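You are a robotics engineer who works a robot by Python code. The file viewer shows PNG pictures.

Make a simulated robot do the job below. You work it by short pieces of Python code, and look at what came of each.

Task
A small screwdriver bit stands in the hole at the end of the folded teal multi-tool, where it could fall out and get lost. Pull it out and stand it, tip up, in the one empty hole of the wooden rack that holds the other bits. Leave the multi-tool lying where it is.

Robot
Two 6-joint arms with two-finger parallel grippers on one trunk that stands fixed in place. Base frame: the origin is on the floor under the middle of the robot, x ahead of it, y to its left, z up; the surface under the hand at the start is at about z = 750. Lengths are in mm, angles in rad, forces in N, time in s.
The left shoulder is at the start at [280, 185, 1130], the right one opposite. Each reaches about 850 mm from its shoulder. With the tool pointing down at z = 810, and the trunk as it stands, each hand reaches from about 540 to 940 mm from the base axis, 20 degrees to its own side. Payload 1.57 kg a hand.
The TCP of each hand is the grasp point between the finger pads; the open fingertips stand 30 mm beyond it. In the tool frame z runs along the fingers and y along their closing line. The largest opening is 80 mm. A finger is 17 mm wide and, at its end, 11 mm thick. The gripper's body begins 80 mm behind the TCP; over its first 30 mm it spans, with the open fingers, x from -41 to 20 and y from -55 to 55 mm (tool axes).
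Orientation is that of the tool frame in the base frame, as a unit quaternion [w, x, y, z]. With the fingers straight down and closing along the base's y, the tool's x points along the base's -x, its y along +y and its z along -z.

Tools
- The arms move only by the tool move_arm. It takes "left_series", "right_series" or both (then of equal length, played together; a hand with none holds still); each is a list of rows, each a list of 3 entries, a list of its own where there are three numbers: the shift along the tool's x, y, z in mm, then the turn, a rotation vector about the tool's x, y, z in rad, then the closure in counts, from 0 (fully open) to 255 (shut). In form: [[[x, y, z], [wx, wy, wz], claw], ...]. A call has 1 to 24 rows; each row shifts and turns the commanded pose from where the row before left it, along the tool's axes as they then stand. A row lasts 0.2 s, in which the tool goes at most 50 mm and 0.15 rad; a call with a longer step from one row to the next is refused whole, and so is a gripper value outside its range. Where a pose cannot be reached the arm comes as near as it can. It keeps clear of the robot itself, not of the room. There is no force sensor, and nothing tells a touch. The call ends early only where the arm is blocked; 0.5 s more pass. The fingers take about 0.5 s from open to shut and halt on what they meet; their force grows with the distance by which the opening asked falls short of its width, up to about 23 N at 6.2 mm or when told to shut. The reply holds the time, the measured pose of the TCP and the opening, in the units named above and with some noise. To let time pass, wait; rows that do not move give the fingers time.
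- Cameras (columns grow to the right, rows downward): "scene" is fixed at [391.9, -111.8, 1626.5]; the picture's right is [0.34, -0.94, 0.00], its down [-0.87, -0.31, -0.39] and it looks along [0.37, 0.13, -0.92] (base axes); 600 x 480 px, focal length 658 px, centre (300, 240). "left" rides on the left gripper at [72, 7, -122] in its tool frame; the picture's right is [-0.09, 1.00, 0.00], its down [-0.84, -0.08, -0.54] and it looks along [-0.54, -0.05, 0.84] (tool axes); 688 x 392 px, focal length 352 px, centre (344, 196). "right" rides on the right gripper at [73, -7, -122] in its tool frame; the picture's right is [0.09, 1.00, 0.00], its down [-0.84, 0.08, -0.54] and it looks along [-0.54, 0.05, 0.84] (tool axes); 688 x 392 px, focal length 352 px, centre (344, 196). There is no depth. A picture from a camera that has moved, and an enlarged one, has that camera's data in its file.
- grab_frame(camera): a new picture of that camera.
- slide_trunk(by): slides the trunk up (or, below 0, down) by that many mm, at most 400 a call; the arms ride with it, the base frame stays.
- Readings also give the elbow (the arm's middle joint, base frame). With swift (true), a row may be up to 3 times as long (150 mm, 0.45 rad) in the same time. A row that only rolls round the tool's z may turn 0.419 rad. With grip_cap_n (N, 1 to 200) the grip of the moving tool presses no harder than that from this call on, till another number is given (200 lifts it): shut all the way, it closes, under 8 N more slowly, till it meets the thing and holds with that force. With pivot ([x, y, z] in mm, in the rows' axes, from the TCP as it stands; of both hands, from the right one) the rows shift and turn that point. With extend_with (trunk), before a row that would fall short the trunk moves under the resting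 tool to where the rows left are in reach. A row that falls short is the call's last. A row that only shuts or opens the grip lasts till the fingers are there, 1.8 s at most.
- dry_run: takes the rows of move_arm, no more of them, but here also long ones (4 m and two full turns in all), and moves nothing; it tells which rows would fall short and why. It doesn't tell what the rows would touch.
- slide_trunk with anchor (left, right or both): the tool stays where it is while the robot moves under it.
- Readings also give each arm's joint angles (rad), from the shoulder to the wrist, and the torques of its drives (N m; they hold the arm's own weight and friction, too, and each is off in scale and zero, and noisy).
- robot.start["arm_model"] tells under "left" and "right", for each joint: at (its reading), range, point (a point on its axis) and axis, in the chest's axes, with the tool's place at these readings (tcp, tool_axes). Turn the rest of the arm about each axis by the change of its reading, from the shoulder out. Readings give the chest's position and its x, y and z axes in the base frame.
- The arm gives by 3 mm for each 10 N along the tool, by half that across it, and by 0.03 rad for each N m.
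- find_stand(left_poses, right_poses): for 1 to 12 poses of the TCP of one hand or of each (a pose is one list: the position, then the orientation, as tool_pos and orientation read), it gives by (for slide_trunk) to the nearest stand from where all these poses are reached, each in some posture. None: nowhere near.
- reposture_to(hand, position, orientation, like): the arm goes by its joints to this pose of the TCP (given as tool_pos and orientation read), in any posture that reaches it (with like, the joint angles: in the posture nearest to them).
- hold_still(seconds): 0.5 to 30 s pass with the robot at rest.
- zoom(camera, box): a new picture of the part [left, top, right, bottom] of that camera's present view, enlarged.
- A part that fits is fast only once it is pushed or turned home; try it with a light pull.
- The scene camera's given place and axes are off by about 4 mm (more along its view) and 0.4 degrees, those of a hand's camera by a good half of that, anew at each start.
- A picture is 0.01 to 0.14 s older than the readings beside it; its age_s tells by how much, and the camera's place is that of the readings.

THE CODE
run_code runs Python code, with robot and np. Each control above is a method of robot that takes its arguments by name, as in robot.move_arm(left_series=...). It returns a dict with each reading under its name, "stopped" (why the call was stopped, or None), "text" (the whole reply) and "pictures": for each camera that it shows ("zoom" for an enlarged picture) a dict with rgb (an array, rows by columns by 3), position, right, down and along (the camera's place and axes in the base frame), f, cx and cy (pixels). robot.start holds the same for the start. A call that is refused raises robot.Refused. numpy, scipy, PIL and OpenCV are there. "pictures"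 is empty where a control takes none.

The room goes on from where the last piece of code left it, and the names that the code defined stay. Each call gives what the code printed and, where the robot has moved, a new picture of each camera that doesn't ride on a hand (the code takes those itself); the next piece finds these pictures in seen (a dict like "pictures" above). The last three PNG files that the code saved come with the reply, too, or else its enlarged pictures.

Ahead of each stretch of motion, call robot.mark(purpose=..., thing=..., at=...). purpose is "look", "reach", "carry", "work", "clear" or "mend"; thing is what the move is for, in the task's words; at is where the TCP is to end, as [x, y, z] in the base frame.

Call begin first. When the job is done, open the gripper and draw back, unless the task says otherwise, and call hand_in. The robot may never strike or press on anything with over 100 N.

Request:
begin()

```text
The code runs in /workdir/runs/start0.
clock: 0.0
left_tool_pos: [568.7, 213.5, 1010.1]
left_orientation: [0.001, -0.001, 1.0, -0.001]
left_opening: 80.0
left_joint angles: [0.101, 0.166, 0.0, 2.335, 0.0, 0.641, -0.101]
left_joint torques: [0.99, -8.27, -1.32, -3.52, -0.01, -0.18, 0.16]
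left_elbow: [370.1, 192.5, 1448.8]
right_tool_pos: [545.7, -265.8, 1078.8]
right_orientation: [-0.001, 0.0, 1.0, 0.0]
right_opening: 79.7
right_joint angles: [0.298, -0.021, 0.0, 2.271, 0.0, 0.892, -0.298]
right_joint torques: [0.24, -8.51, -0.2, -6.95, -0.02, 0.0, 0.0]
right_elbow: [306.9, -190.8, 1461.4]
trunk travel left (down, up): [-725.0, 265.0]
chest position: [279.7, 0.4, 1129.9]
chest axes: [[1.0, 0.0, -0.0001], [0.0, 1.0, 0.0], [0.0001, 0.0, 1.0]]
at 0 s; pictures: scene
```

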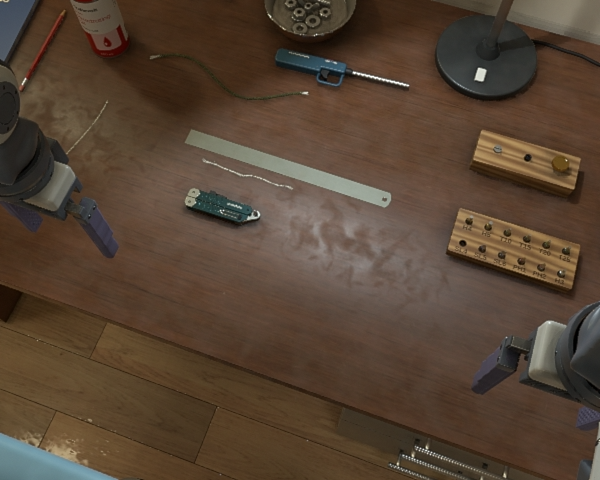

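```python
from PIL import Image
import json
def sv(p,name,scale=1):
    im=Image.fromarray(p['rgb'].astype(np.uint8))
    if scale!=1: im=im.resize((int(im.width*scale),int(im.height*scale)),Image.LANCZOS)
    im.save(name)
print({k:v for k,v in robot.start.items() if k not in('pictures','text')})
z1=robot.zoom(camera='scene',box=[170,165,275,249]); 
z2=robot.zoom(camera='scene',box=[435,185,595,313]);
z3=robot.zoom(camera='scene',box=[445,105,595,225]);
for z in (z1,z2,z3):
    print({k:(v if k!='rgb' else v.shape) for k,v in z['pictures']['zoom'].items()})
sv(z1['pictures']['zoom'],'a.png');sv(z2['pictures']['zoom'],'b.png');sv(z3['pictures']['zoom'],'c.png')
```

```text
{'stopped': None, 'clock': 0.0, 'left_tool_pos': [568.7, 213.5, 1010.1], 'left_orientation': [0.001, -0.001, 1.0, -0.001], 'left_opening': 80.0, 'left_joint angles': [0.101, 0.166, 0.0, 2.335, 0.0, 0.641, -0.101], 'left_joint torques': [0.99, -8.27, -1.32, -3.52, -0.01, -0.18, 0.16], 'left_elbow': [370.1, 192.5, 1448.8], 'right_tool_pos': [545.7, -265.8, 1078.8], 'right_orientation': [-0.001, 0.0, 1.0, 0.0], 'right_opening': 79.7, 'right_joint angles': [0.298, -0.021, 0.0, 2.271, 0.0, 0.892, -0.298], 'right_joint torques': [0.24, -8.51, -0.2, -6.95, -0.02, 0.0, 0.0], 'right_elbow': [306.9, -190.8, 1461.4], 'trunk travel left (down, up)': [-725.0, 265.0], 'chest position': [279.7, 0.4, 1129.9], 'chest axes': [[1.0, 0.0, -0.0001], [0.0, 1.0, 0.0], [0.0001, 0.0, 1.0]], 'arm_model': {'left': {'at': [0.10123, 0.16493, 0.0, 2.33577, -0.00017, 0.64088, -0.10105], 'range': [[-1.95477, 1.95477], [-0.31416, 2.70526], [0.0, 0.0], [0.03491, 2.56563], [-2.86234, 2.86234], [-2.00713, 2.00713], [-3.00197, 3.00197]], 'point': [[-0.1, 185.0, -99.9], [-0.1, 185.0, 0.1], [16.0, 186.6, 97.4], [88.4, 194.0, 318.4], [172.2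, 202.5, 264.9], [290.1, 214.5, 106.1], [290.1, 214.5, 36.1]], 'axis': [[-0.0001, 0.0, 1.0], [-0.101, 0.9949, 0.0], [0.0, 0.0, 0.0], [-0.101, 0.9949, 0.0], [-0.5949, -0.0604, 0.8016], [-0.1009, 0.9949, 0.0001], [0.0, -0.0001, 1.0]], 'slides': [False, False, False, False, False, False, False], 'tcp': [290.0, 214.5, -118.9], 'tool_axes': [[-1.0, 0.0, 0.0], [0.0, 1.0, 0.0001], [0.0, 0.0001, -1.0]]}, 'right': {'at': [0.29793, -0.02182, 0.0, 2.27085, 0.0, 0.89239, -0.2981], 'range': [[-1.95477, 1.95477], [-0.31416, 2.70526], [0.0, 0.0], [0.03491, 2.56563], [-2.86234, 2.86234], [-2.00713, 2.00713], [-3.00197, 3.00197]], 'point': [[-0.1, -185.0, -99.9], [-0.1, -185.0, 0.1], [-2.1, -184.4, 98.7], [27.0, -193.3, 329.4], [117.7, -221.2, 298.5], [265.2, -266.5, 174.2], [265.2, -266.5, 104.2]], 'axis': [[0.0001, 0.0, -1.0], [0.2936, 0.9559, 0.0], [0.0, 0.0, 0.0], [0.2936, 0.9559, 0.0], [0.7443, -0.2286, -0.6275], [0.2935, 0.956, 0.0], [0.0001, -0.0001, -1.0]], 'slides': [False, False, False, False, False, False, False], 'tcp': [265.2, -266.5, -50.8], 'tool_axes': [[-1.0, -0.0001, -0.0001], [-0.0001, 1.0, -0.0001], [0.0001, -0.0001, -1.0]]}}}
{'position': array([ 391.9, -111.8, 1626.5]), 'right': array([ 0.3378, -0.9412,  0.    ]), 'down': array([-0.8668, -0.3111, -0.3896]), 'along': array([ 0.3667,  0.1316, -0.921 ]), 'f': 3759.7, 'cx': 742.9, 'cy': 428.6, 'age_s': 0.108, 'rgb': (480, 600, 3)}
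{'position': array([ 391.9, -111.8, 1626.5]), 'right': array([ 0.3378, -0.9412,  0.    ]), 'down': array([-0.8668, -0.3111, -0.3896]), 'along': array([ 0.3667,  0.1316, -0.921 ]), 'f': 2467.3, 'cx': -506.2, 'cy': 206.2, 'age_s': 0.108, 'rgb': (480, 600, 3)}
{'position': array([ 391.9, -111.8, 1626.5]), 'right': array([ 0.3378, -0.9412,  0.    ]), 'down': array([-0.8668, -0.3111, -0.3896]), 'along': array([ 0.3667,  0.1316, -0.921 ]), 'f': 2631.8, 'cx': -580.0, 'cy': 540.0, 'age_s': 0.108, 'rgb': (480, 600, 3)}
at 0 s; pictures: a.png, b.png, c.png
```

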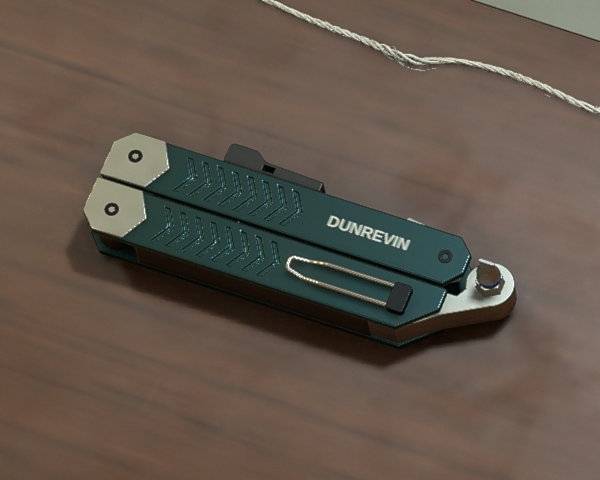

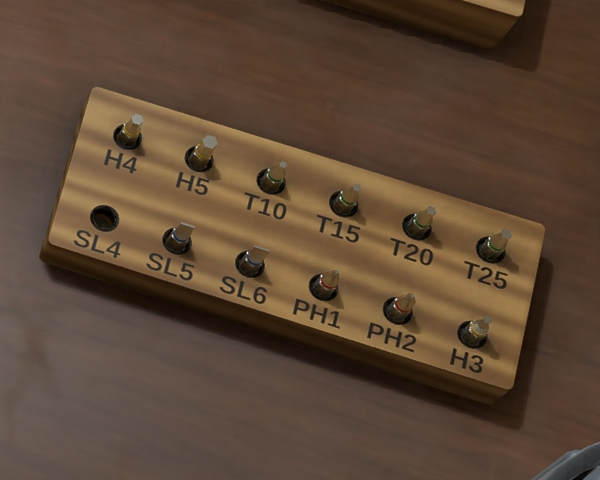

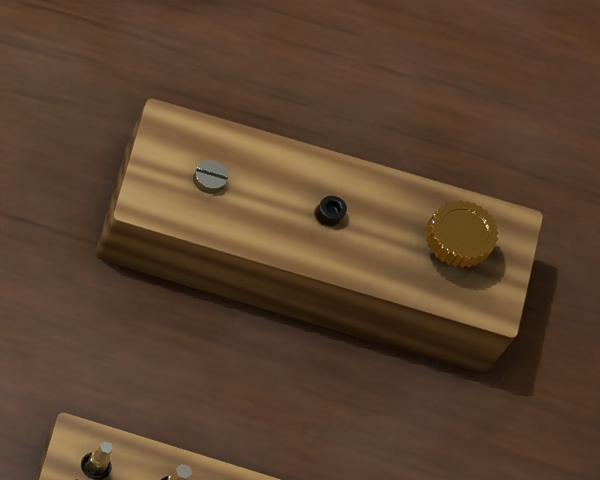

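```python
def ray(p,u,v):
    d=np.array(p['along'])+np.array(p['right'])*(u-p['cx'])/p['f']+np.array(p['down'])*(v-p['cy'])/p['f']
    return np.array(p['position'],float),d/np.linalg.norm(d)
def onz(p,u,v,z):
    o,d=ray(p,u,v); return o+d*(z-o[2])/d[2]
def proj(p,X):
    r=np.array(X,float)-np.array(p['position']); a=r@np.array(p['along'])
    return np.array([p['cx']+p['f']*(r@np.array(p['right']))/a, p['cy']+p['f']*(r@np.array(p['down']))/a])
Z1=z1['pictures']['zoom'];Z2=z2['pictures']['zoom']
for z in (750,760,770,780):
    print(z,onz(Z1,489,288,z).round(1),onz(Z1,488,264,z).round(1),onz(Z1,111,209,z).round(1),onz(Z1,135,156,z).round(1),onz(Z2,104,217,z).round(1),onz(Z2,473,333,z).round(1),onz(Z2,128,135,z).round(1))
z4=robot.zoom(camera='scene',box=[240,200,270,224]); 
z5=robot.zoom(camera='scene',box=[445,215,505,263]);
sv(z4['pictures']['zoom'],'a.png');sv(z5['pictures']['zoom'],'b.png')
gl=robot.grab_frame(camera='left');gr=robot.grab_frame(camera='right')
im=np.vstack([gl['pictures']['left']['rgb'],gr['pictures']['right']['rgb']]);Image.fromarray(im).save('c.png')
print({k:(v if k!='rgb' else v.shape) for k,v in gl['pictures']['left'].items()})
print({k:(v if k!='rgb' else v.shape) for k,v in gr['pictures']['right'].items()})
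```

```text
750 [755.8  88.2 750. ] [762.1  90.9 750. ] [743.7 188.7 750. ] [760. 189. 750.] [ 816.  -209.2  750. ] [ 816.8 -352.   750. ] [ 852.9 -209.4  750. ]
760 [751.6  85.9 760. ] [757.8  88.6 760. ] [739.7 185.3 760. ] [755.8 185.5 760. ] [ 811.2 -208.1  760. ] [ 812.  -349.3  760. ] [ 847.7 -208.3  760. ]
770 [747.5  83.6 770. ] [753.6  86.3 770. ] [735.7 181.8 770. ] [751.6 182.1 770. ] [ 806.3 -207.   770. ] [ 807.1 -346.6  770. ] [ 842.4 -207.2  770. ]
780 [743.3  81.3 780. ] [749.4  83.9 780. ] [731.7 178.4 780. ] [747.4 178.7 780. ] [ 801.5 -205.9  780. ] [ 802.3 -343.8  780. ] [ 837.2 -206.1  780. ]
{'position': array([ 497.3,  221.6, 1132.7]), 'right': array([ 0.0915,  0.9958, -0.001 ]), 'down': array([ 0.8374, -0.0764,  0.5413]), 'along': array([ 0.539 , -0.0505, -0.8409]), 'f': 351.6, 'cx': 344.0, 'cy': 196.0, 'age_s': 0.13, 'rgb': (392, 688, 3)}
{'position': array([ 472.2, -274.1, 1200.7]), 'right': array([-0.0915,  0.9958,  0.0017]), 'down': array([0.837 , 0.076 , 0.5419]), 'along': array([ 0.5395,  0.051 , -0.8405]), 'f': 351.6, 'cx': 344.0, 'cy': 196.0, 'age_s': 0.115, 'rgb': (392, 688, 3)}
at 0 s; pictures: a.png, b.png, c.png
```

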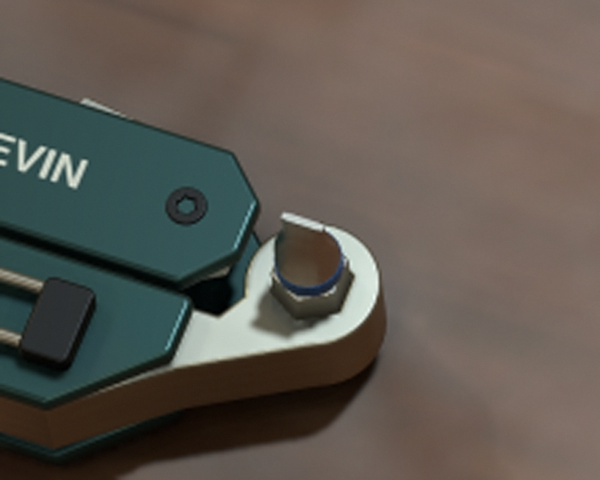

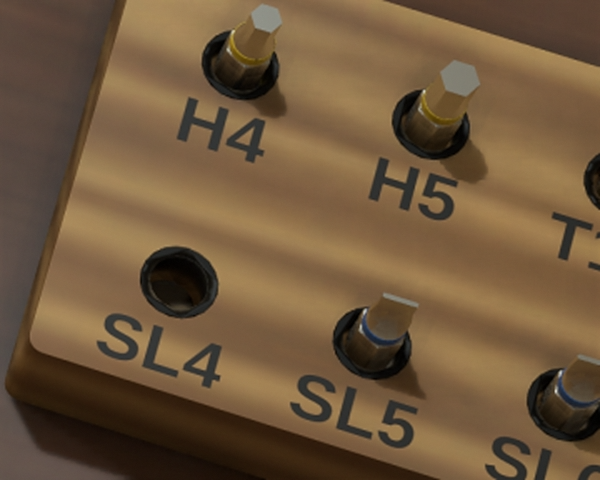

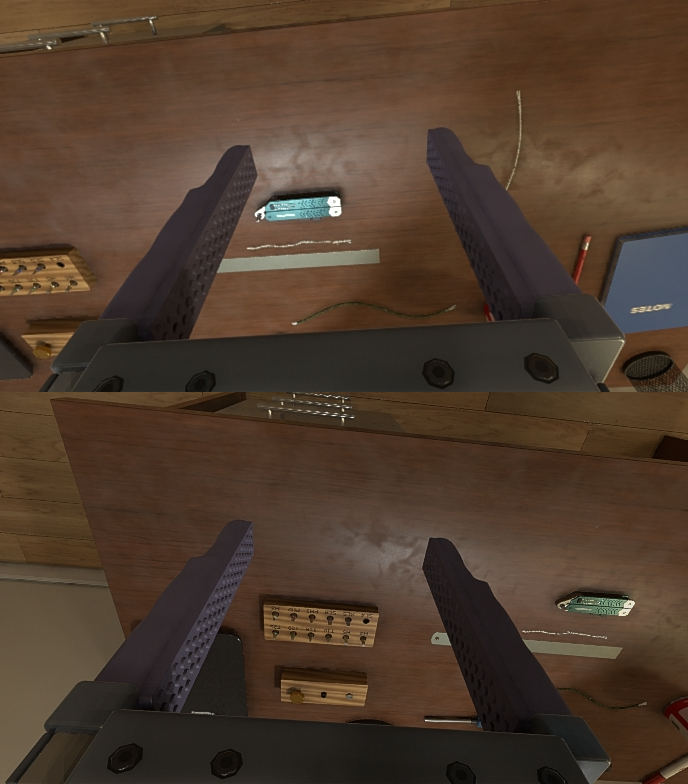

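```python
L1=robot.zoom(camera='left',box=[240,180,360,248])['pictures']['zoom']
R1=robot.zoom(camera='right',box=[540,180,660,248])['pictures']['zoom']
R2=robot.zoom(camera='right',box=[255,190,395,270])['pictures']['zoom']
print(L1['rgb'].shape)
sv(L1,'a.png',1.5);sv(R1,'b.png',1.5);sv(R2,'c.png',1.5)
```

```text
(392, 688, 3)
at 0 s; pictures: a.png, b.png, c.png
```

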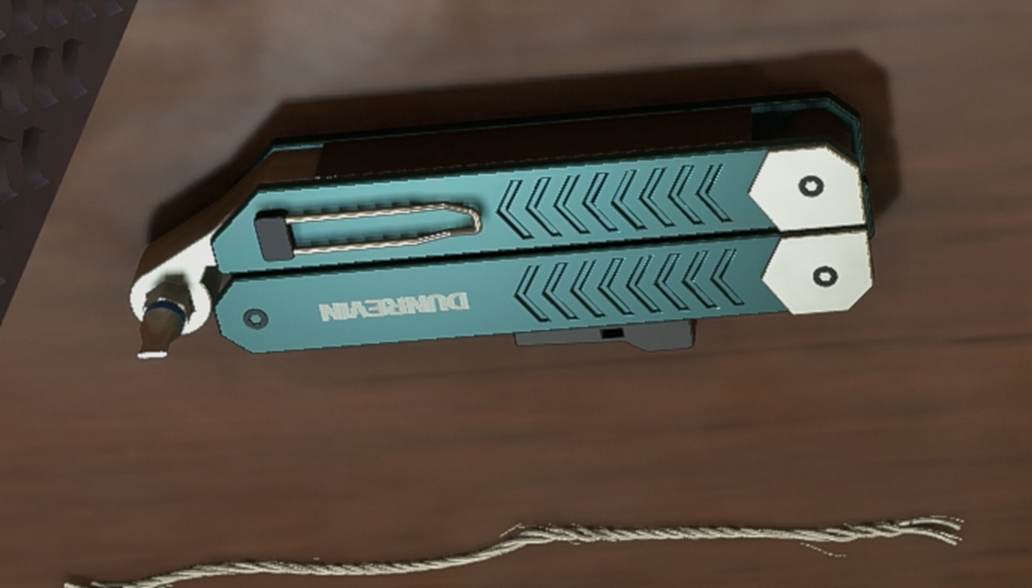

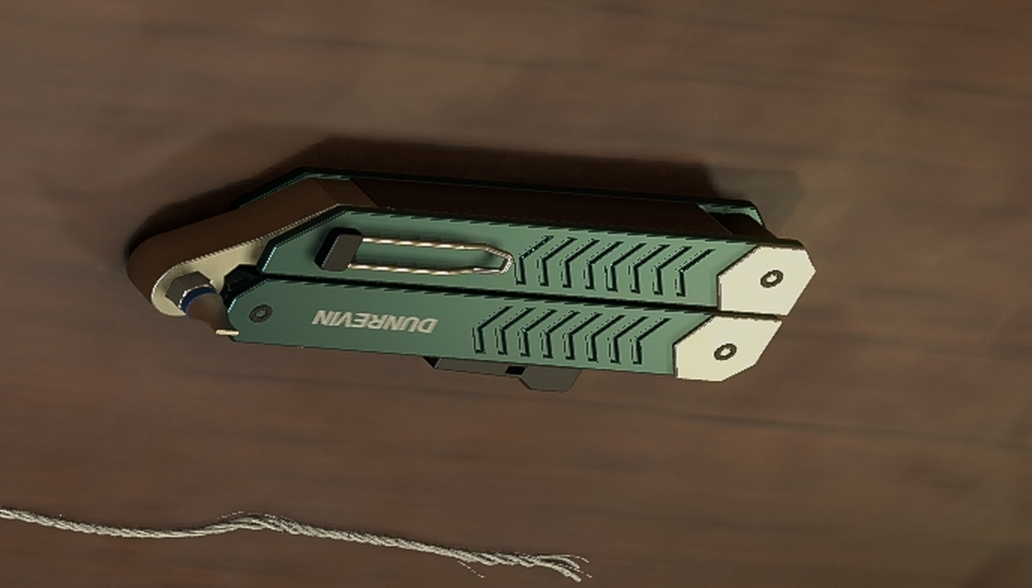

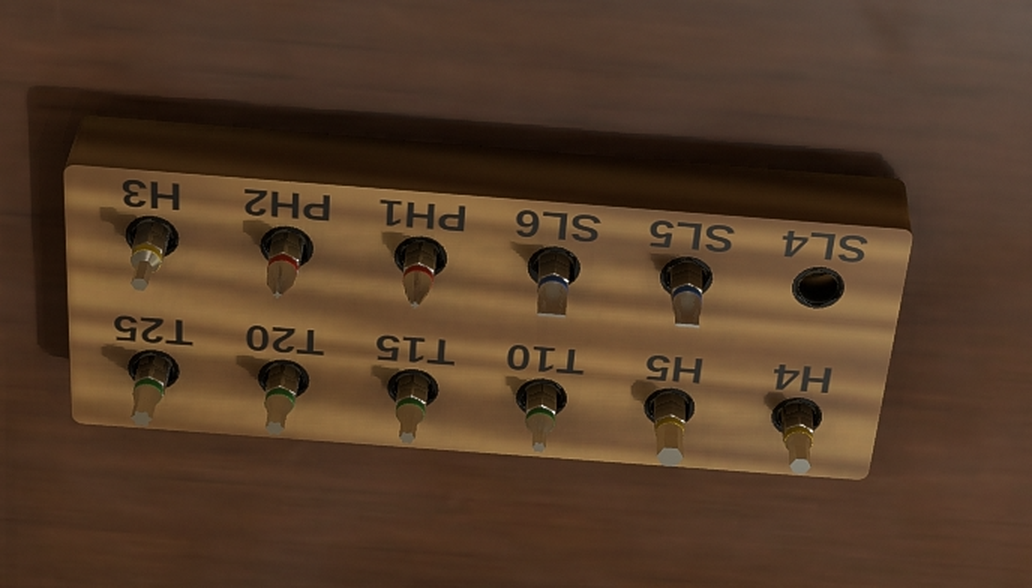

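```python
def tri(obs):
    A=np.zeros((3,3));b=np.zeros(3);rs=[]
    for p,u,v in obs:
        o,d=ray(p,u,v);M=np.eye(3)-np.outer(d,d);A+=M;b+=M@o;rs.append((o,d))
    X=np.linalg.solve(A,b)
    return X,[round(float(np.linalg.norm(np.cross(X-o,d))),2) for o,d in rs]
Z4=z4['pictures']['zoom'];Z5=z5['pictures']['zoom']
s=1.5
T={'tip':[(Z4,303,222),(L1,152/s,355/s),(R1,227/s,332/s)],
'rivet':[(Z4,186,205),(L1,256/s,319/s),(R1,261/s,313/s)],
'rivA':[(Z1,111,209),(L1,811/s,186/s),(R1,771/s,279/s)],
'rivB':[(Z1,135,156),(L1,825/s,276/s),(R1,725/s,351/s)],
'hole':[(Z5,179,282),(R2,818/s,287/s)],
'SL5tip':[(Z5,401,300),(R2,687/s,324/s)],
'H4tip':[(Z5,266,18),(R2,800/s,466/s)],
'H5tip':[(Z5,460,77),(R2,670/s,456/s)],
'H3tip':[(Z2,482,325),(R2,139/s,283/s)],
'base':[(Z4,313,285),(L1,169/s,296/s),(R1,186/s,290/s)],
}
for k,o in T.items():
    X,r=tri(o);print(k,X.round(1),r)
    if len(o)==3:
        print('    LR',tri(o[1:])[0].round(1),tri(o[1:])[1],' SL',tri(o[:2])[0].round(1),' SR',tri(o[::2])[0].round(1))
```

```text
tip [753.3  86.9 775.6] [2.07, 1.08, 1.25]
    LR [754.3  87.8 775.6] [0.36, 0.36]  SL [754.   86.6 773.3]  SR [750.6  84.1 780.3]
rivet [755.7 100.  765.1] [2.08, 1.09, 1.26]
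    LR [756.7 100.9 765.1] [0.38, 0.38]  SL [756.5  99.8 762.5]  SR [752.9  97.  770. ]
rivA [739.3 185.4 765.9] [2.54, 1.36, 1.82]
    LR [740.4 186.7 765.8] [0.81, 0.81]  SL [740.5 185.7 761.6]  SR [736.4 181.1 771.5]
rivB [755.3 185.7 765.9] [2.57, 1.42, 1.7]
    LR [756.6 187.  765.7] [0.69, 0.69]  SL [756.6 186.  761.8]  SR [752.3 181.4 771.4]
hole [ 806.9 -207.8  768.8] [0.43, 0.43]
SL5tip [ 807.4 -235.8  783.7] [0.41, 0.41]
H4tip [ 842.7 -207.8  784.8] [0.69, 0.69]
H5tip [ 843.4 -235.7  783.8] [0.57, 0.57]
H3tip [ 804.5 -346.4  785.8] [1.75, 1.75]
base [753.3  86.8 762.1] [1.91, 0.95, 1.84]
    LR [754.2  87.6 762.1] [1.04, 1.04]  SL [753.9  86.5 759.1]  SR [750.7  83.9 767.5]
at 0 s; pictures: none, as the robot has not moved
```

```python
F1=robot.zoom(camera='scene',box=[460,320,600,432])['pictures']['zoom']
F2=robot.zoom(camera='right',box=[180,110,300,178])['pictures']['zoom']
F3=robot.zoom(camera='right',box=[390,125,510,193])['pictures']['zoom']
sv(F1,'a.png',1.5)
Image.fromarray(np.vstack([F2['rgb'],F3['rgb']])).save('b.png')
F4=robot.zoom(camera='scene',box=[0,175,130,279])['pictures']['zoom']
sv(F4,'c.png',1.5)
from scipy.spatial.transform import Rotation as Rot
def q2R(q): return Rot.from_quat([q[1],q[2],q[3],q[0]]).as_matrix()
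def R2q(R):
    q=Rot.from_matrix(R).as_quat();return [q[3],q[0],q[1],q[2]]
P=np.array(gr['right_tool_pos']);R=q2R(gr['right_orientation'])
for y,F in((-40,F2),(40,F3)):
    for x in(-8.5,8.5):
        print(y,x,proj(F,P+R@np.array([x,y,30])).round(1),(proj(F1,P+R@np.array([x,y,30]))*1.5).round(1))
```

```text
Traceback (most recent call last):
  File "code5", line 13, in <module>
    P=np.array(gr['right_tool_pos']);R=q2R(gr['right_orientation'])
               ~~^^^^^^^^^^^^^^^^^^
KeyError: 'right_tool_pos'
at 0 s; pictures: a.png, b.png, c.png
```

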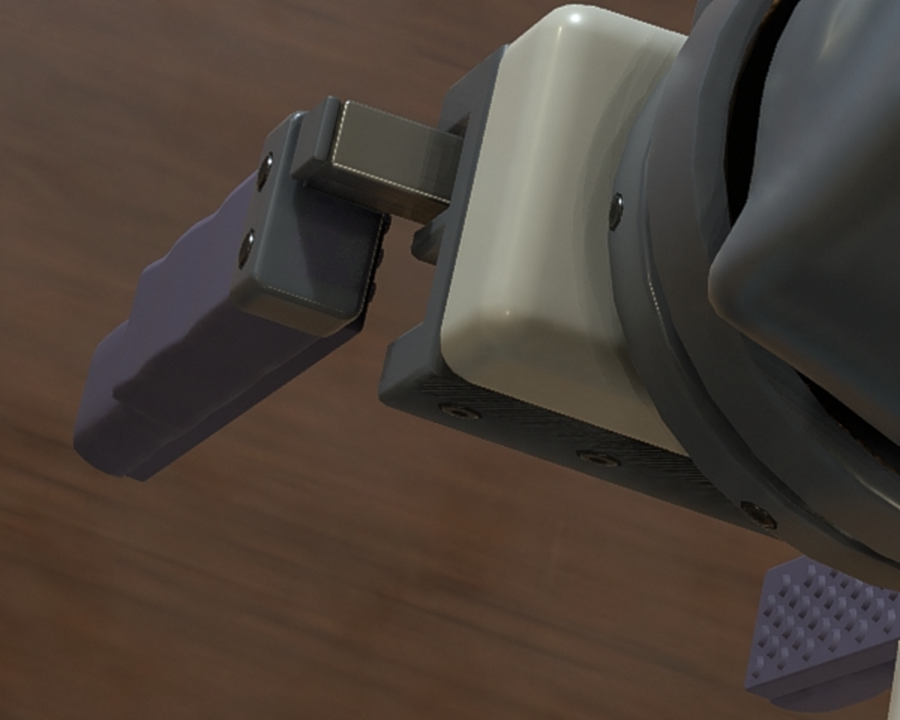

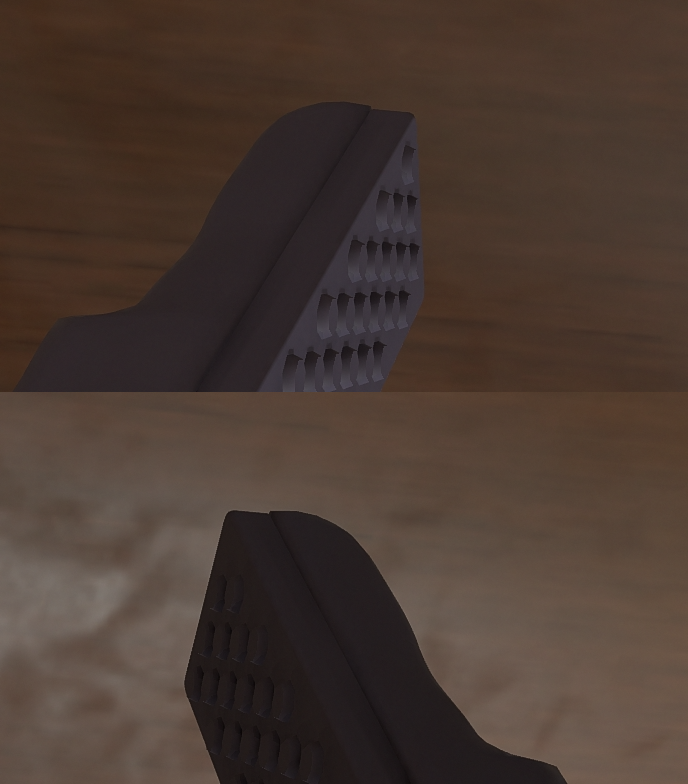

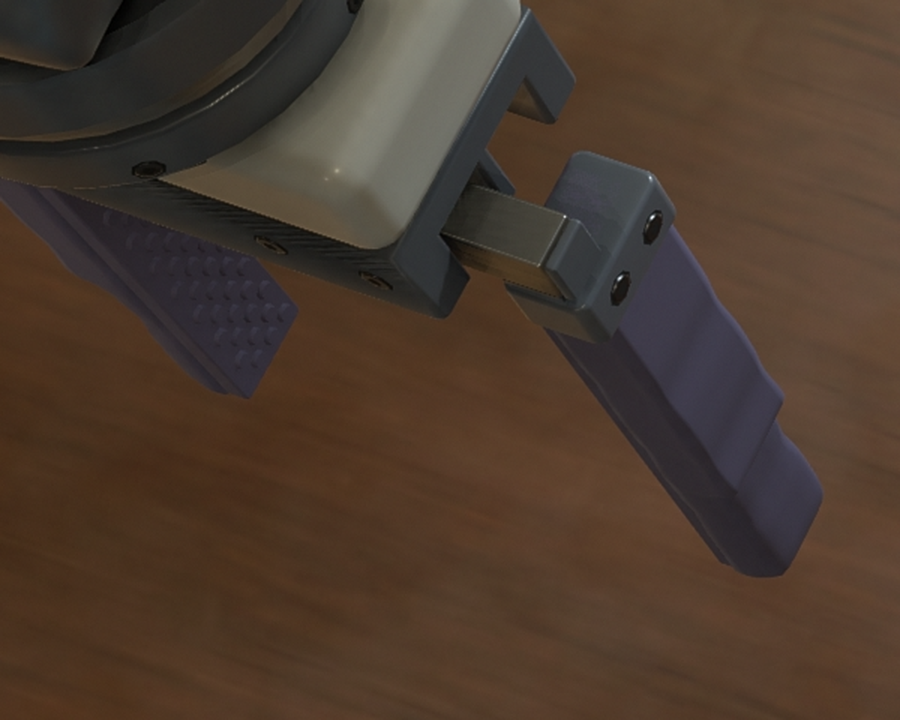

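```python
print(gr.keys())
P=np.array(robot.start['right_tool_pos']);R=q2R(robot.start['right_orientation'])
for y,F in((-40,F2),(40,F3)):
    for x in(-8.5,8.5):
        print(y,x,proj(F,P+R@np.array([x,y,30])).round(1),(proj(F1,P+R@np.array([x,y,30]))*1.5).round(1))
# camera in tool frame
C=gr['pictures']['right']
print(R.T@(C['position']-P),R.T@C['right'],R.T@C['down'],R.T@C['along'])
def inT(p,P,R):
    return dict(position=R.T@(p['position']-P),right=R.T@p['right'],down=R.T@p['down'],along=R.T@p['along'],f=p['f'],cx=p['cx'],cy=p['cy'])
for F,pts,y in((F2,[(415,113),(424,297)],-40),(F3,[(229,510-392),(184,688-392)],40)):
    for u,v in pts:
        o,d=ray(inT(F,P,R),u,v)
        print(y,(o+d*(30-o[2])/d[2]).round(1),(o+d*(y-o[1])/d[1]).round(1))
def Rdown(az):
    # tool x (camera side) points to azimuth az (deg), z down
    a=np.radians(az);x=np.array([np.cos(a),np.sin(a),0]);z=np.array([0,0,-1.]);return np.c_[x,np.cross(z,x),z]
def row(P0,R0,P1,R1,g): return [list(map(float,R0.T@(P1-P0))),list(map(float,Rot.from_matrix(R0.T@R1).as_rotvec())),int(g)]
for az in(-90,90):
    Rg=Rdown(az)
    pts=[np.array(p,float) for p in([754,85,850],[754,85,793],[754,85,830],[807,-210,830],[807,-210,800])]
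    rows=[];p0,r0=P,R
    for p in pts: rows.append(row(p0,r0,p,Rg,0));p0,r0=p,Rg
    print(az,robot.dry_run(right_series=rows)['text'])
```

```text
dict_keys(['stopped', 'text', 'taken', 'pictures'])
-40 -8.5 [474.7 302.9] [745.4 567.7]
-40 8.5 [467.6 114.1] [721.9 691. ]
40 -8.5 [202.8 291.7] [160.6 365.3]
40 8.5 [247.7 111.7] [131.1 484.2]
[  73.74365276   -8.3        -121.75275635] [ 0.09150322  0.9958     -0.001517  ] [-0.83591453  0.076      -0.54357291] [-0.54117992  0.051       0.83941932]
-40 [  8.2 -44.2  30. ] [ 15.8 -40.   12.3]
-40 [ -8.3 -44.2  30. ] [  1.3 -40.   12.1]
40 [ 7.8 38.6 30. ] [ 5.8 40.  34.6]
40 [-9.1 38.5 30. ] [-11.8  40.   35. ]
-90 every row is in reach
90 every row is in reach
at 0 s; pictures: scene
```

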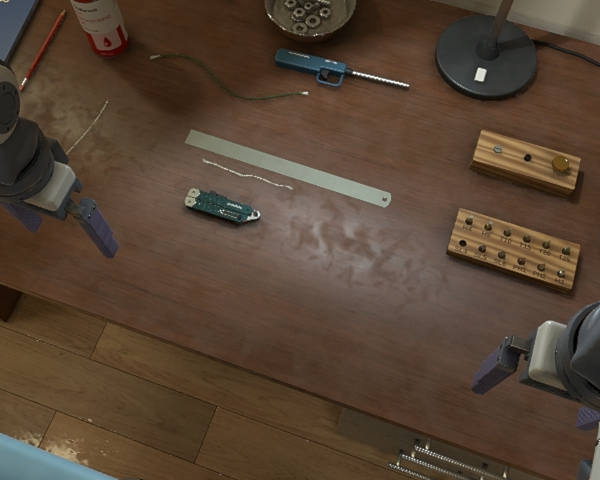

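```python
CAM_T=np.array([73.,-7.,-122.])
def campose(cam,n=12):
    ps=[robot.grab_frame(camera=cam)['pictures'][cam] for _ in range(n)]
    out={k:np.mean([p[k] for p in ps],0) for k in('position','right','down','along')}
    out['sd']=np.std([p['position'] for p in ps],0)
    return out
cp=campose('right');print(cp)
cmdP=np.array([545.3,-266.5,1079.0]);cmdR=Rdown(180);cmdG=0
def plan(way,n,g=None,R1=None,frac=1.0):
    """smooth path through way points (spline), eased in and out"""
    from scipy.interpolate import PchipInterpolator as PI
    pts=np.array([cmdP]+[np.array(w,float) for w in way]);d=np.r_[0,np.cumsum(np.maximum(np.linalg.norm(np.diff(pts,axis=0),axis=1),1e-6))]
    f=PI(d/d[-1],pts)
    t=(np.arange(n)+.5)/n;w=np.minimum(1,np.minimum(t,1-t)/0.25);w=np.sin(w*np.pi/2);ss=np.cumsum(w)/w.sum()
    R1=cmdR if R1 is None else R1;rv=Rot.from_matrix(cmdR.T@R1).as_rotvec();g=cmdG if g is None else g
    rows=[];p0,r0=cmdP,cmdR
    for s_ in ss:
        k=min(1,s_/frac);p=f(min(s_,1));r=cmdR@Rot.from_rotvec(rv*k).as_matrix()
        rows.append(row(p0,r0,p,r,round(cmdG+(g-cmdG)*k)));p0,r0=p,r
    return rows,p0,r0,g
def go(way,n,g=None,R1=None,frac=1.0,**kw):
    global cmdP,cmdR,cmdG,last
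    rows,p,r,g=plan(way,n,g,R1,frac)
    last=robot.move_arm(right_series=rows,**kw)
    cmdP,cmdR,cmdG=p,r,g
    print('stopped',last['stopped'],'cmd',cmdP.round(2),'read',last['right_tool_pos'],last['right_orientation'],'open',last['right_opening'],'t',last['clock'])
    return last
rows,_,_,_=plan([[735,55,900],[754,85,845]],15,g=178,R1=Rdown(-90))
print(max(np.linalg.norm(r[0]) for r in rows),max(np.linalg.norm(r[1]) for r in rows))
print(robot.dry_run(right_series=rows)['text'])
robot.mark(purpose='reach',thing='screwdriver bit',at=[754,85,793])
r=go([[735,55,900],[754,85,845]],15,g=178,R1=Rdown(-90))
print(r['text'])
A0=robot.grab_frame(camera='right')['pictures']['right'];sv(A0,'a.png',1.5)
u,v=proj(A0,[754,87.5,768]);print(u,v)
A1=robot.zoom(camera='right',box=[u-57,v-32,u+57,v+33])['pictures']['zoom'];sv(A1,'b.png',1.5)
```

```text
{'position': array([ 472.2, -274.1, 1200.7]), 'right': array([-0.0915,  0.9958,  0.0017]), 'down': array([0.837 , 0.076 , 0.5419]), 'along': array([ 0.5395,  0.051 , -0.8405]), 'sd': array([1.13686838e-13, 5.68434189e-14, 2.27373675e-13])}
42.841280835670204 0.12757748596224447
every row is in reach
stopped None cmd [754.  85. 845.] read [752.2, 85.5, 845.8] [0.002, 0.708, -0.706, 0.001] open 24.8 t 3.5
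clock: 3.5
left_tool_pos: [568.8, 213.5, 1010.0]
left_orientation: [0.001, -0.001, 1.0, -0.001]
left_opening: 80.0
left_joint angles: [0.101, 0.166, 0.0, 2.335, 0.0, 0.641, -0.101]
left_joint torques: [1.01, -7.79, -1.35, -3.78, -0.01, -0.1, 0.13]
left_elbow: [370.1, 192.5, 1448.8]
right_tool_pos: [752.2, 85.5, 845.8]
right_orientation: [0.002, 0.708, -0.706, 0.001]
right_opening: 24.8
right_joint angles: [-0.522, 1.103, 0.0, 1.234, -0.005, 0.806, -1.049]
right_joint torques: [-0.11, -26.72, -0.13, -6.53, -0.01, -0.09, -0.06]
right_elbow: [550.2, -29.2, 1244.6]
right joints allow a turn about the tool's z of: [4.014, -1.92]
trunk travel left (down, up): [-725.0, 265.0]
chest position: [279.7, 0.5, 1129.9]
chest axes: [[1.0, 0.0, -0.0001], [0.0, 1.0, 0.0], [0.0001, 0.0, 1.0]]
337.9040996052525 121.51679210493523
at 4 s; pictures: scene, a.png, b.png
```

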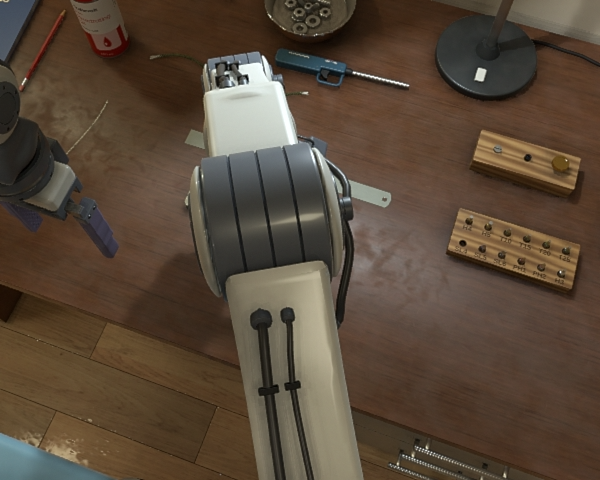

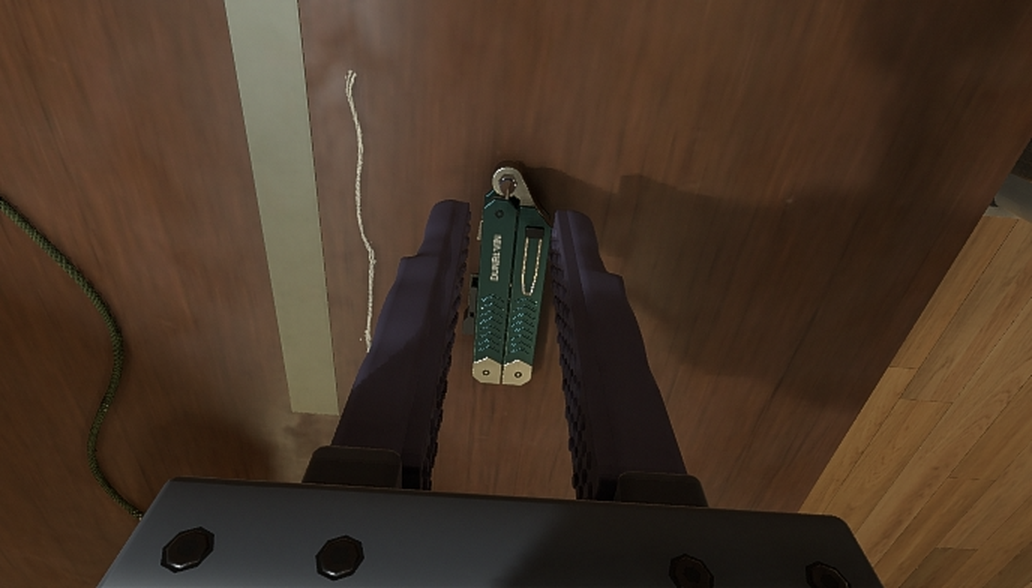

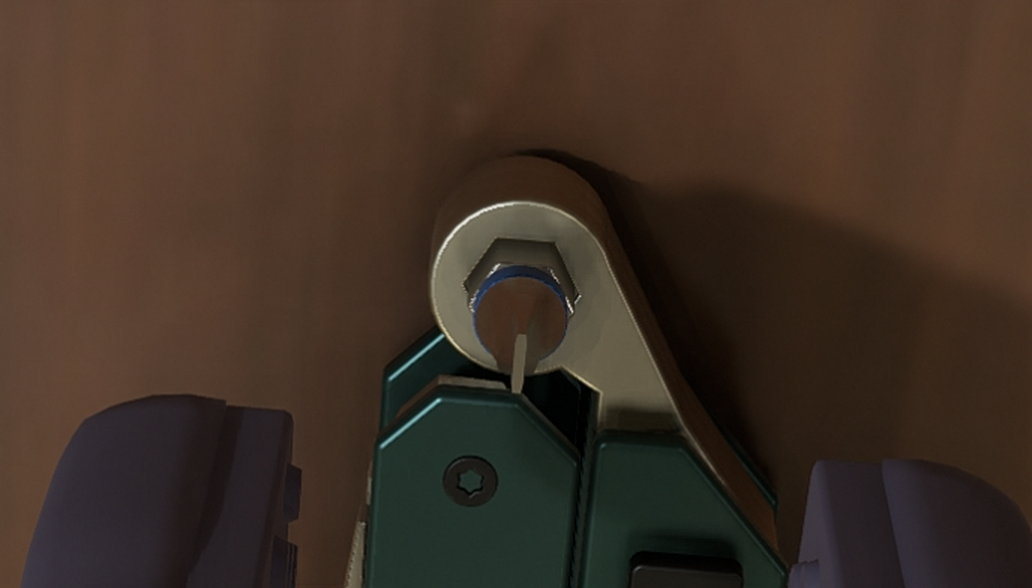

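```python
print({k:(v if k!='rgb' else v.shape) for k,v in A1.items()})
P=np.array(last['right_tool_pos']);R=q2R(last['right_orientation'])
print(R.T@(A1['position']-P))
TA={'tip':(519.5,364),'rivet':(470,481),'band':(521,318),'base':(523,287)}
for k in('tip','rivet','base'):
    o=[(A1,TA[k][0]/s,TA[k][1]/s)]
    print(k,'A+L',tri(o+[T[k][1]]),'A+R',tri(o+[T[k][2]]),'A+S',tri(o+[T[k][0]]))
Lf=robot.grab_frame(camera='left')['pictures']['left'];sv(Lf,'a.png',1.5)
L2=robot.zoom(camera='left',box=[200,190,340,270])['pictures']['zoom'];sv(L2,'b.png',1.5)
A2=robot.zoom(camera='right',box=[u-22,v-12,u+24,v+14])['pictures']['zoom'];sv(A2,'c.png',1.5)
```

```text
{'position': array([757.8,  12.8, 965.8]), 'right': array([-0.9954, -0.096 ,  0.001 ]), 'down': array([-0.0803,  0.8381,  0.5396]), 'along': array([-0.0526,  0.537 , -0.842 ]), 'f': 2120.7, 'cx': 380.8, 'cy': 642.3, 'age_s': 0.1, 'rgb': (392, 688, 3)}
[  73.22386304   -5.2240836  -119.69805693]
tip A+L (array([753.24531521,  88.61235868, 777.02282451]), [0.43, 0.43]) A+R (array([754.00508405,  88.37366709, 776.3277382 ]), [0.92, 0.92]) A+S (array([752.80510302,  87.53225067, 775.20534392]), [2.11, 2.11])
rivet A+L (array([755.64353213, 101.62916692, 766.40482688]), [0.38, 0.38]) A+R (array([756.32181744, 101.3044177 , 766.01696738]), [0.83, 0.83]) A+S (array([755.09000269, 100.30765995, 765.37610035]), [2.06, 2.06])
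base A+L (array([752.9446957 ,  88.58289348, 762.99704975]), [0.75, 0.75]) A+R (array([754.04289162,  87.95200599, 763.69410639]), [1.04, 1.04]) A+S (array([752.82246376,  87.51861142, 761.71267309]), [2.08, 2.08])
at 4 s; pictures: a.png, b.png, c.png
```

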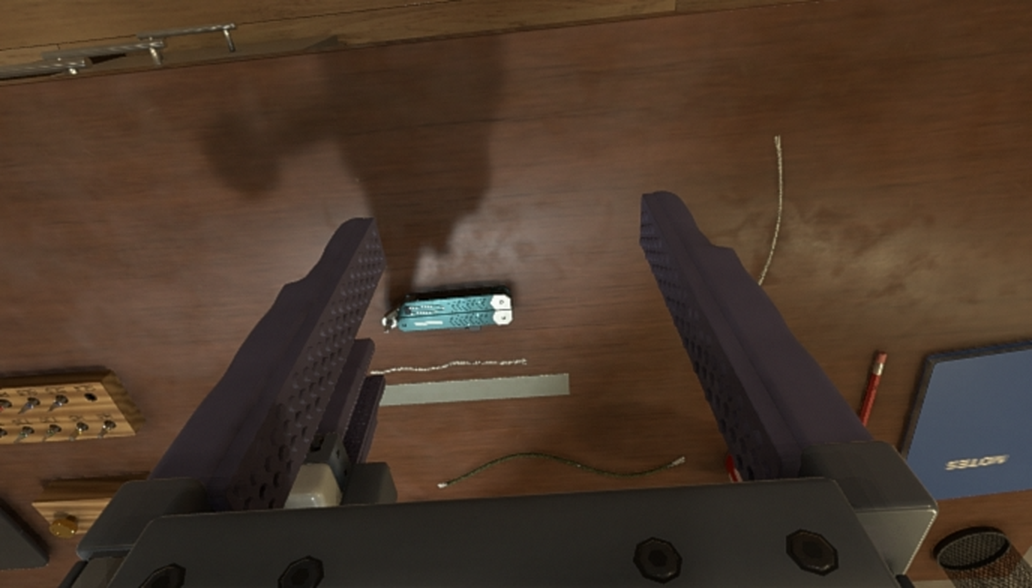

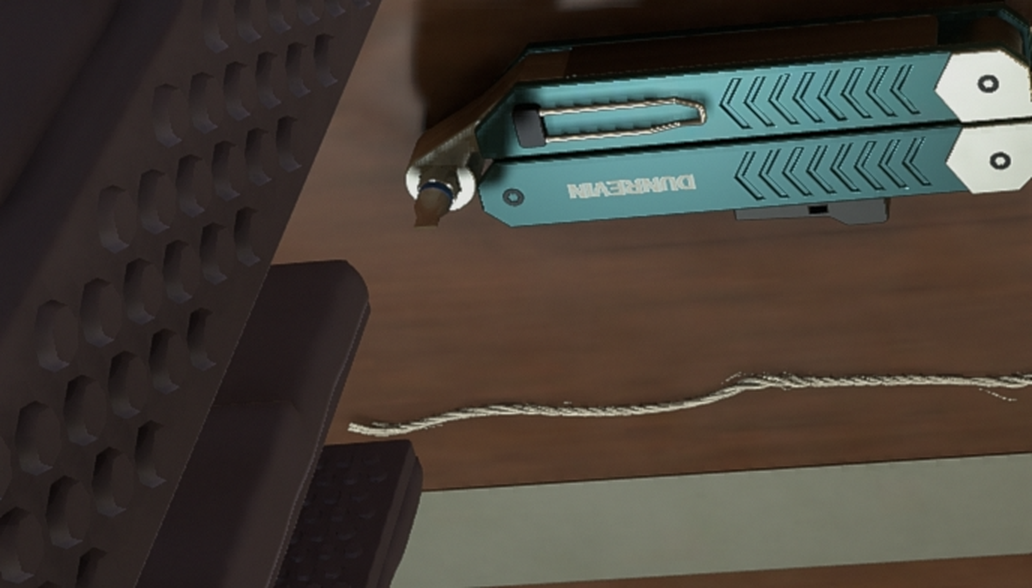

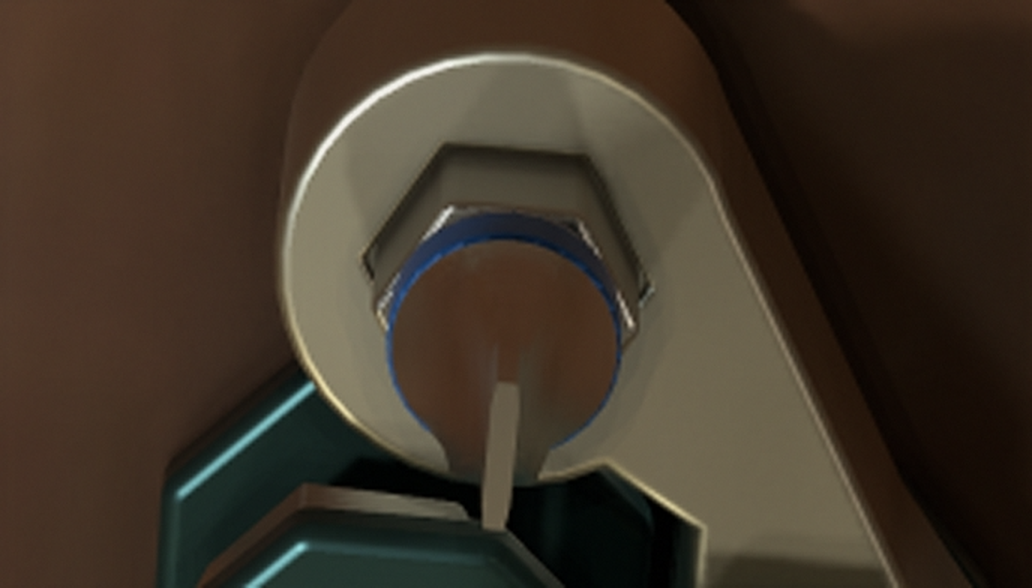

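```python
def cam_from_tool(p,P,R):
    """right camera picture re-posed from a tool pose, with the mount as given"""
    d=dict(p);d['position']=P+R@CT['position']
    for k in('right','down','along'): d[k]=R@CT[k]
    return d
al=np.array([-0.5405,0.0505,0.8398]);al/=np.linalg.norm(al)
rt=np.array([0.0925,0.9957,0.0]);rt-=al*(rt@al);rt/=np.linalg.norm(rt)
CT=dict(position=CAM_T,right=rt,down=np.cross(al,rt),along=al);print(CT)
A1c=cam_from_tool(A1,cmdP,cmdR);A2c=cam_from_tool(A2,cmdP,cmdR)
for nm,AA in(('read',A1),('cmd',A1c)):
    tip=tri([(AA,519.5/s,364/s),(L2,426/s,226/s)]);riv=tri([(AA,470/s,481/s),(L2,513/s,196/s)])
    print(nm,'tip',tip,'riv',riv)
    # pad corner: front corner seen by right, back corner seen by left
    Ls=dict(L2);Ls['position']=L2['position']+np.array([0,-16.7,0])
    c=tri([(AA,293/s,411/s),(Ls,413/s,441/s)]);print(' pad front corner',c)
    print(' other',onz(AA,816/s,461/s,c[0][2]))
zt=766.3
print('far handle',[onz(A1c,a/s,b/s,zt)[:2].round(1) for a,b in[(378,440),(440,396),(517,394),(578,456)]])
print('near handle',[onz(A1c,a/s,b/s,zt)[:2].round(1) for a,b in[(597,432),(683,433),(775,540)]])
print('metal',[onz(A1c,a/s,b/s,764)[:2].round(1) for a,b in[(437,378),(505,383)]])
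for z in(762,763,764): print('hole corners',z,[onz(A2c,a/s,b/s,z)[:2].round(2) for a,b in[(362,262),(656,290),(443,143),(588,153)]])
for z in(765,766,767): print('hex corners',z,[onz(A2c,a/s,b/s,z)[:2].round(2) for a,b in[(373,312),(638,333),(448,205),(580,217)]])
for z in(767,768,769): print('band',z,[onz(A2c,a/s,b/s,z)[:2].round(2) for a,b in[(387,343),(622,352),(505,239)]])
for z in(775,776,777): print('tip',z,[onz(A2c,a/s,b/s,z)[:2].round(2) for a,b in[(508,382),(493,530)]])
```

```text
{'position': array([  73.,   -7., -122.]), 'right': array([ 9.26560884e-02,  9.95698143e-01, -2.40700672e-04]), 'down': array([-0.83621846,  0.07768425, -0.54286632]), 'along': array([-0.54051229,  0.05050115,  0.83981909])}
read tip (array([753.17591256,  88.73412253, 776.56015397]), [0.51, 0.51]) riv (array([755.52746126, 101.55580956, 766.28667829]), [0.54, 0.54])
 pad front corner (array([765.27050314,  75.70541652, 818.13793129]), [0.24, 0.24])
 other [739.24284698  76.06496148 818.13793129]
cmd tip (array([755.63984368,  88.91121905, 774.88365068]), [1.93, 1.93]) riv (array([758.02098487, 101.84160857, 764.66810637]), [2.03, 2.03])
 pad front corner (array([767.94829345,  75.73710788, 816.51195568]), [1.58, 1.58])
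 other [742.32522219  77.24888858 816.51195568]
far handle [array([765.9, 100.2]), array([761.9,  96.7]), array([756.8,  96. ]), array([752.3, 100.2])]
near handle [array([751.2,  98.3]), array([745.4,  97.8]), array([738.1, 105.1])]
metal [array([762.3,  96.4]), array([757.6,  96.3])]
hole corners 762 [array([760.99,  90.41]), array([752.95,  90.47]), array([759.06,  86.86]), array([755.14,  86.78])]
hole corners 763 [array([760.99,  90.03]), array([752.99,  90.09]), array([759.07,  86.5 ]), array([755.17,  86.41])]
hole corners 764 [array([760.99,  89.65]), array([753.03,  89.7 ]), array([759.08,  86.13]), array([755.2 ,  86.05])]
hex corners 765 [array([760.59,  90.64]), array([753.44,  90.57]), array([758.82,  87.47]), array([755.28,  87.47])]
hex corners 766 [array([760.59,  90.25]), array([753.47,  90.19]), array([758.83,  87.09]), array([755.31,  87.1 ])]
hex corners 767 [array([760.59,  89.86]), array([753.51,  89.8 ]), array([758.84,  86.72]), array([755.34,  86.73])]
band 767 [array([760.15,  90.7 ]), array([753.89,  90.37]), array([757.26,  87.52])]
band 768 [array([760.16,  90.3 ]), array([753.92,  89.98]), array([757.28,  87.14])]
band 769 [array([760.16,  89.91]), array([753.96,  89.58]), array([757.3 ,  86.76])]
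tip 775 [array([757.01,  88.31]), array([757.06,  92.39])]
tip 776 [array([757.03,  87.92]), array([757.08,  91.97])]
tip 777 [array([757.05,  87.52]), array([757.1 ,  91.56])]
at 4 s; pictures: none, as the robot has not moved
```

```python
r=go([[754.9,85.5,798.5]],6,g=200)
B0=robot.grab_frame(camera='right')['pictures']['right']
u,v=proj(B0,[753.2,88.7,768]);print(u,v)
B1=robot.zoom(camera='right',box=[u-57,v-32,u+57,v+33])['pictures']['zoom'];sv(B1,'a.png',1.5)
L3=robot.zoom(camera='left',box=[230,195,300,235])['pictures']['zoom'];sv(L3,'b.png',1.5)
print(B1['position'],L3['position'],L2['position'])
```

```text
stopped None cmd [754.9  85.5 798.5] read [753.7, 86.1, 797.8] [0.002, 0.708, -0.706, 0.001] open 18.0 t 5.2
346.8897591493134 159.22662699735088
[761.9  13.1 919.7] [ 497.4  221.6 1132.6] [ 497.4  221.6 1132.6]
at 5 s; pictures: scene, a.png, b.png
```

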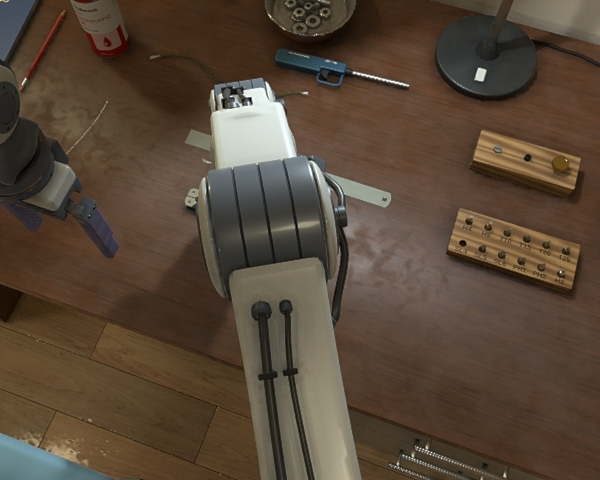

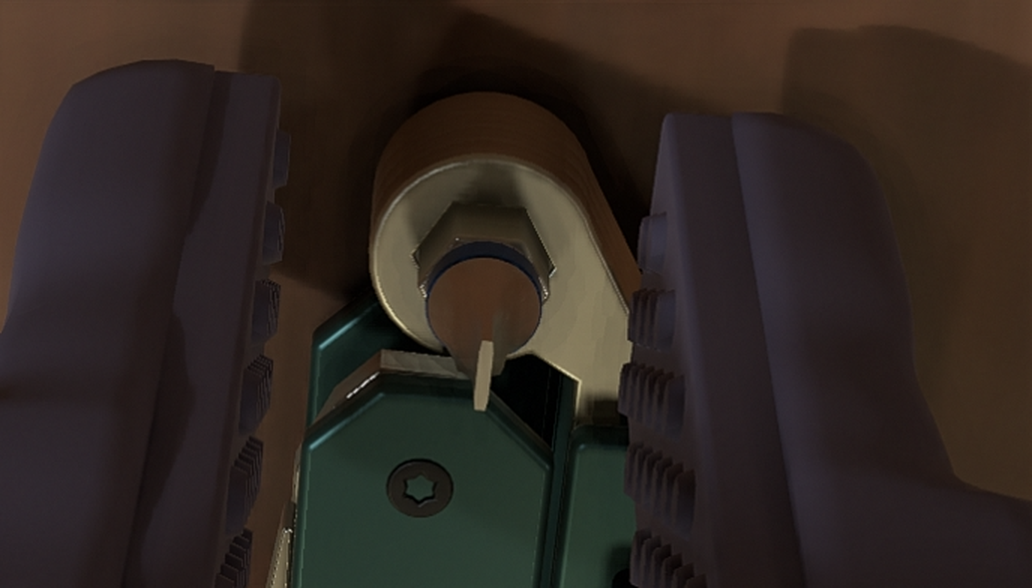

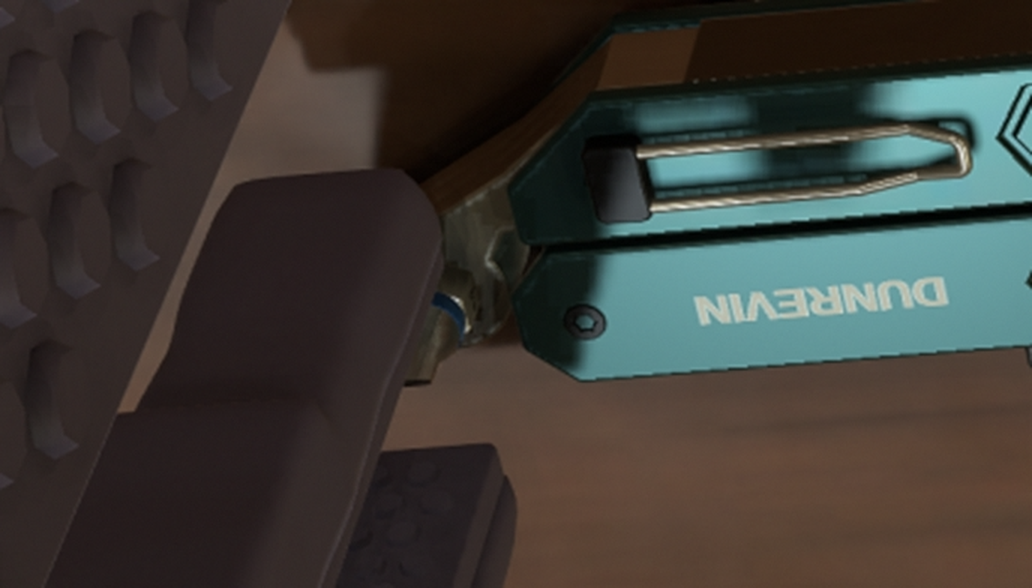

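```python
Ls=dict(L3);Ls['position']=L3['position']+np.array([0,-16.7,0])
riv=tri([(B1,420/s,488/s),(L3,585/s,322/s)]);c=tri([(B1,280/s,78/s),(Ls,497/s,443/s)])
print('riv',riv,'corner',c)
c2=onz(B1,665/s,113/s,c[0][2]);print('other',c2,'mid',(c[0]+c2)/2)
zr=riv[0][2]
print('c1 by B only',onz(B1,280/s,78/s,c[0][2]),'riv by B only',onz(B1,420/s,488/s,zr))
print('handle end',[onz(B1,a/s,b/s,zr).round(1) for a,b in[(380,385),(480,388)]])
for dz in(-4,-3.5,-3,-2.5): print('hole',dz,[onz(B1,a/s,b/s,zr+dz)[:2].round(2) for a,b in[(414,257),(557,270),(453,202),(525,207)]])
for dz in(-.5,0,.5): print('hex',dz,[onz(B1,a/s,b/s,zr+dz)[:2].round(2) for a,b in[(419,287),(550,297),(456,238),(521,243)]])
for dz in(1,2,3): print('band',dz,[onz(B1,a/s,b/s,zr+dz)[:2].round(2) for a,b in[(425,305),(543,312),(485,256)]])
for dz in(9,10,11): print('tip',dz,onz(B1,483.5/s,375/s,zr+dz).round(2))
# ring top height from the left picture at the start
print(tri([(B1,485.5/s,263.5/s),(L1,169/s,298/s)]),tri([(B1,483.5/s,375/s),(L1,152/s,355/s)]),tri([(B1,420/s,488/s),(L1,256/s,319/s)]))
```

```text
riv (array([756.46736996, 101.71025916, 766.02420042]), [0.96, 0.96]) corner (array([765.60425131,  76.10034625, 770.46015183]), [0.99, 0.99])
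other [746.83664512  76.86977084 770.46015183] mid [756.22044822  76.48505854 770.46015183]
c1 by B only [766.31186334  76.85589042 770.46015183] riv by B only [757.1671699  102.46438928 766.02420042]
handle end [array([759.9,  96.2, 766. ]), array([754.4,  95.8, 766. ])]
hole -4 [array([758.61,  90.24]), array([750.72,  90.27]), array([756.78,  86.74]), array([752.86,  86.66])]
hole -3.5 [array([758.62,  89.99]), array([750.76,  90.02]), array([756.8 ,  86.51]), array([752.89,  86.43])]
hole -3 [array([758.63,  89.75]), array([750.79,  89.78]), array([756.81,  86.28]), array([752.92,  86.2 ])]
hole -2.5 [array([758.64,  89.5 ]), array([750.83,  89.53]), array([756.83,  86.04]), array([752.95,  85.96])]
hex -0.5 [array([758.26,  90.28]), array([751.17,  90.2 ]), array([756.54,  87.19]), array([753.06,  87.15])]
hex 0 [array([758.28,  90.03]), array([751.21,  89.95]), array([756.56,  86.95]), array([753.09,  86.91])]
hex 0.5 [array([758.29,  89.78]), array([751.24,  89.7 ]), array([756.58,  86.71]), array([753.12,  86.67])]
band 1 [array([757.89,  90.57]), array([751.56,  90.37]), array([754.97,  87.37])]
band 2 [array([757.92,  90.06]), array([751.62,  89.87]), array([755.01,  86.88])]
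band 3 [array([757.94,  89.55]), array([751.69,  89.36]), array([755.06,  86.4 ])]
tip 9 [754.76  90.22 775.02]
tip 10 [754.81  89.69 776.02]
tip 11 [754.86  89.16 777.02]
(array([753.79827991,  88.76303662, 763.05659565]), [1.29, 1.29]) (array([754.14199789,  88.67305885, 776.52125511]), [0.97, 0.97]) (array([756.48612188, 101.74359729, 766.0022549 ]), [0.94, 0.94])
at 5 s; pictures: none, as the robot has not moved
```

```python
r=go([cmdP+np.array([-1.8,0.2,-6.7])],3,g=215)
box=[u-57,v-32,u+57,v+33]
C1=robot.zoom(camera='right',box=box)['pictures']['zoom'];sv(C1,'a.png',1.5)
L4=robot.zoom(camera='left',box=[230,195,300,235])['pictures']['zoom'];sv(L4,'b.png',1.5)
print(C1['position'])
```

```text
stopped None cmd [753.1  85.7 791.8] read [754.1, 86.4, 790.9] [0.002, 0.708, -0.706, 0.001] open 12.5 t 6.0
[759.7  11.1 913. ]
at 6 s; pictures: scene, a.png, b.png
```

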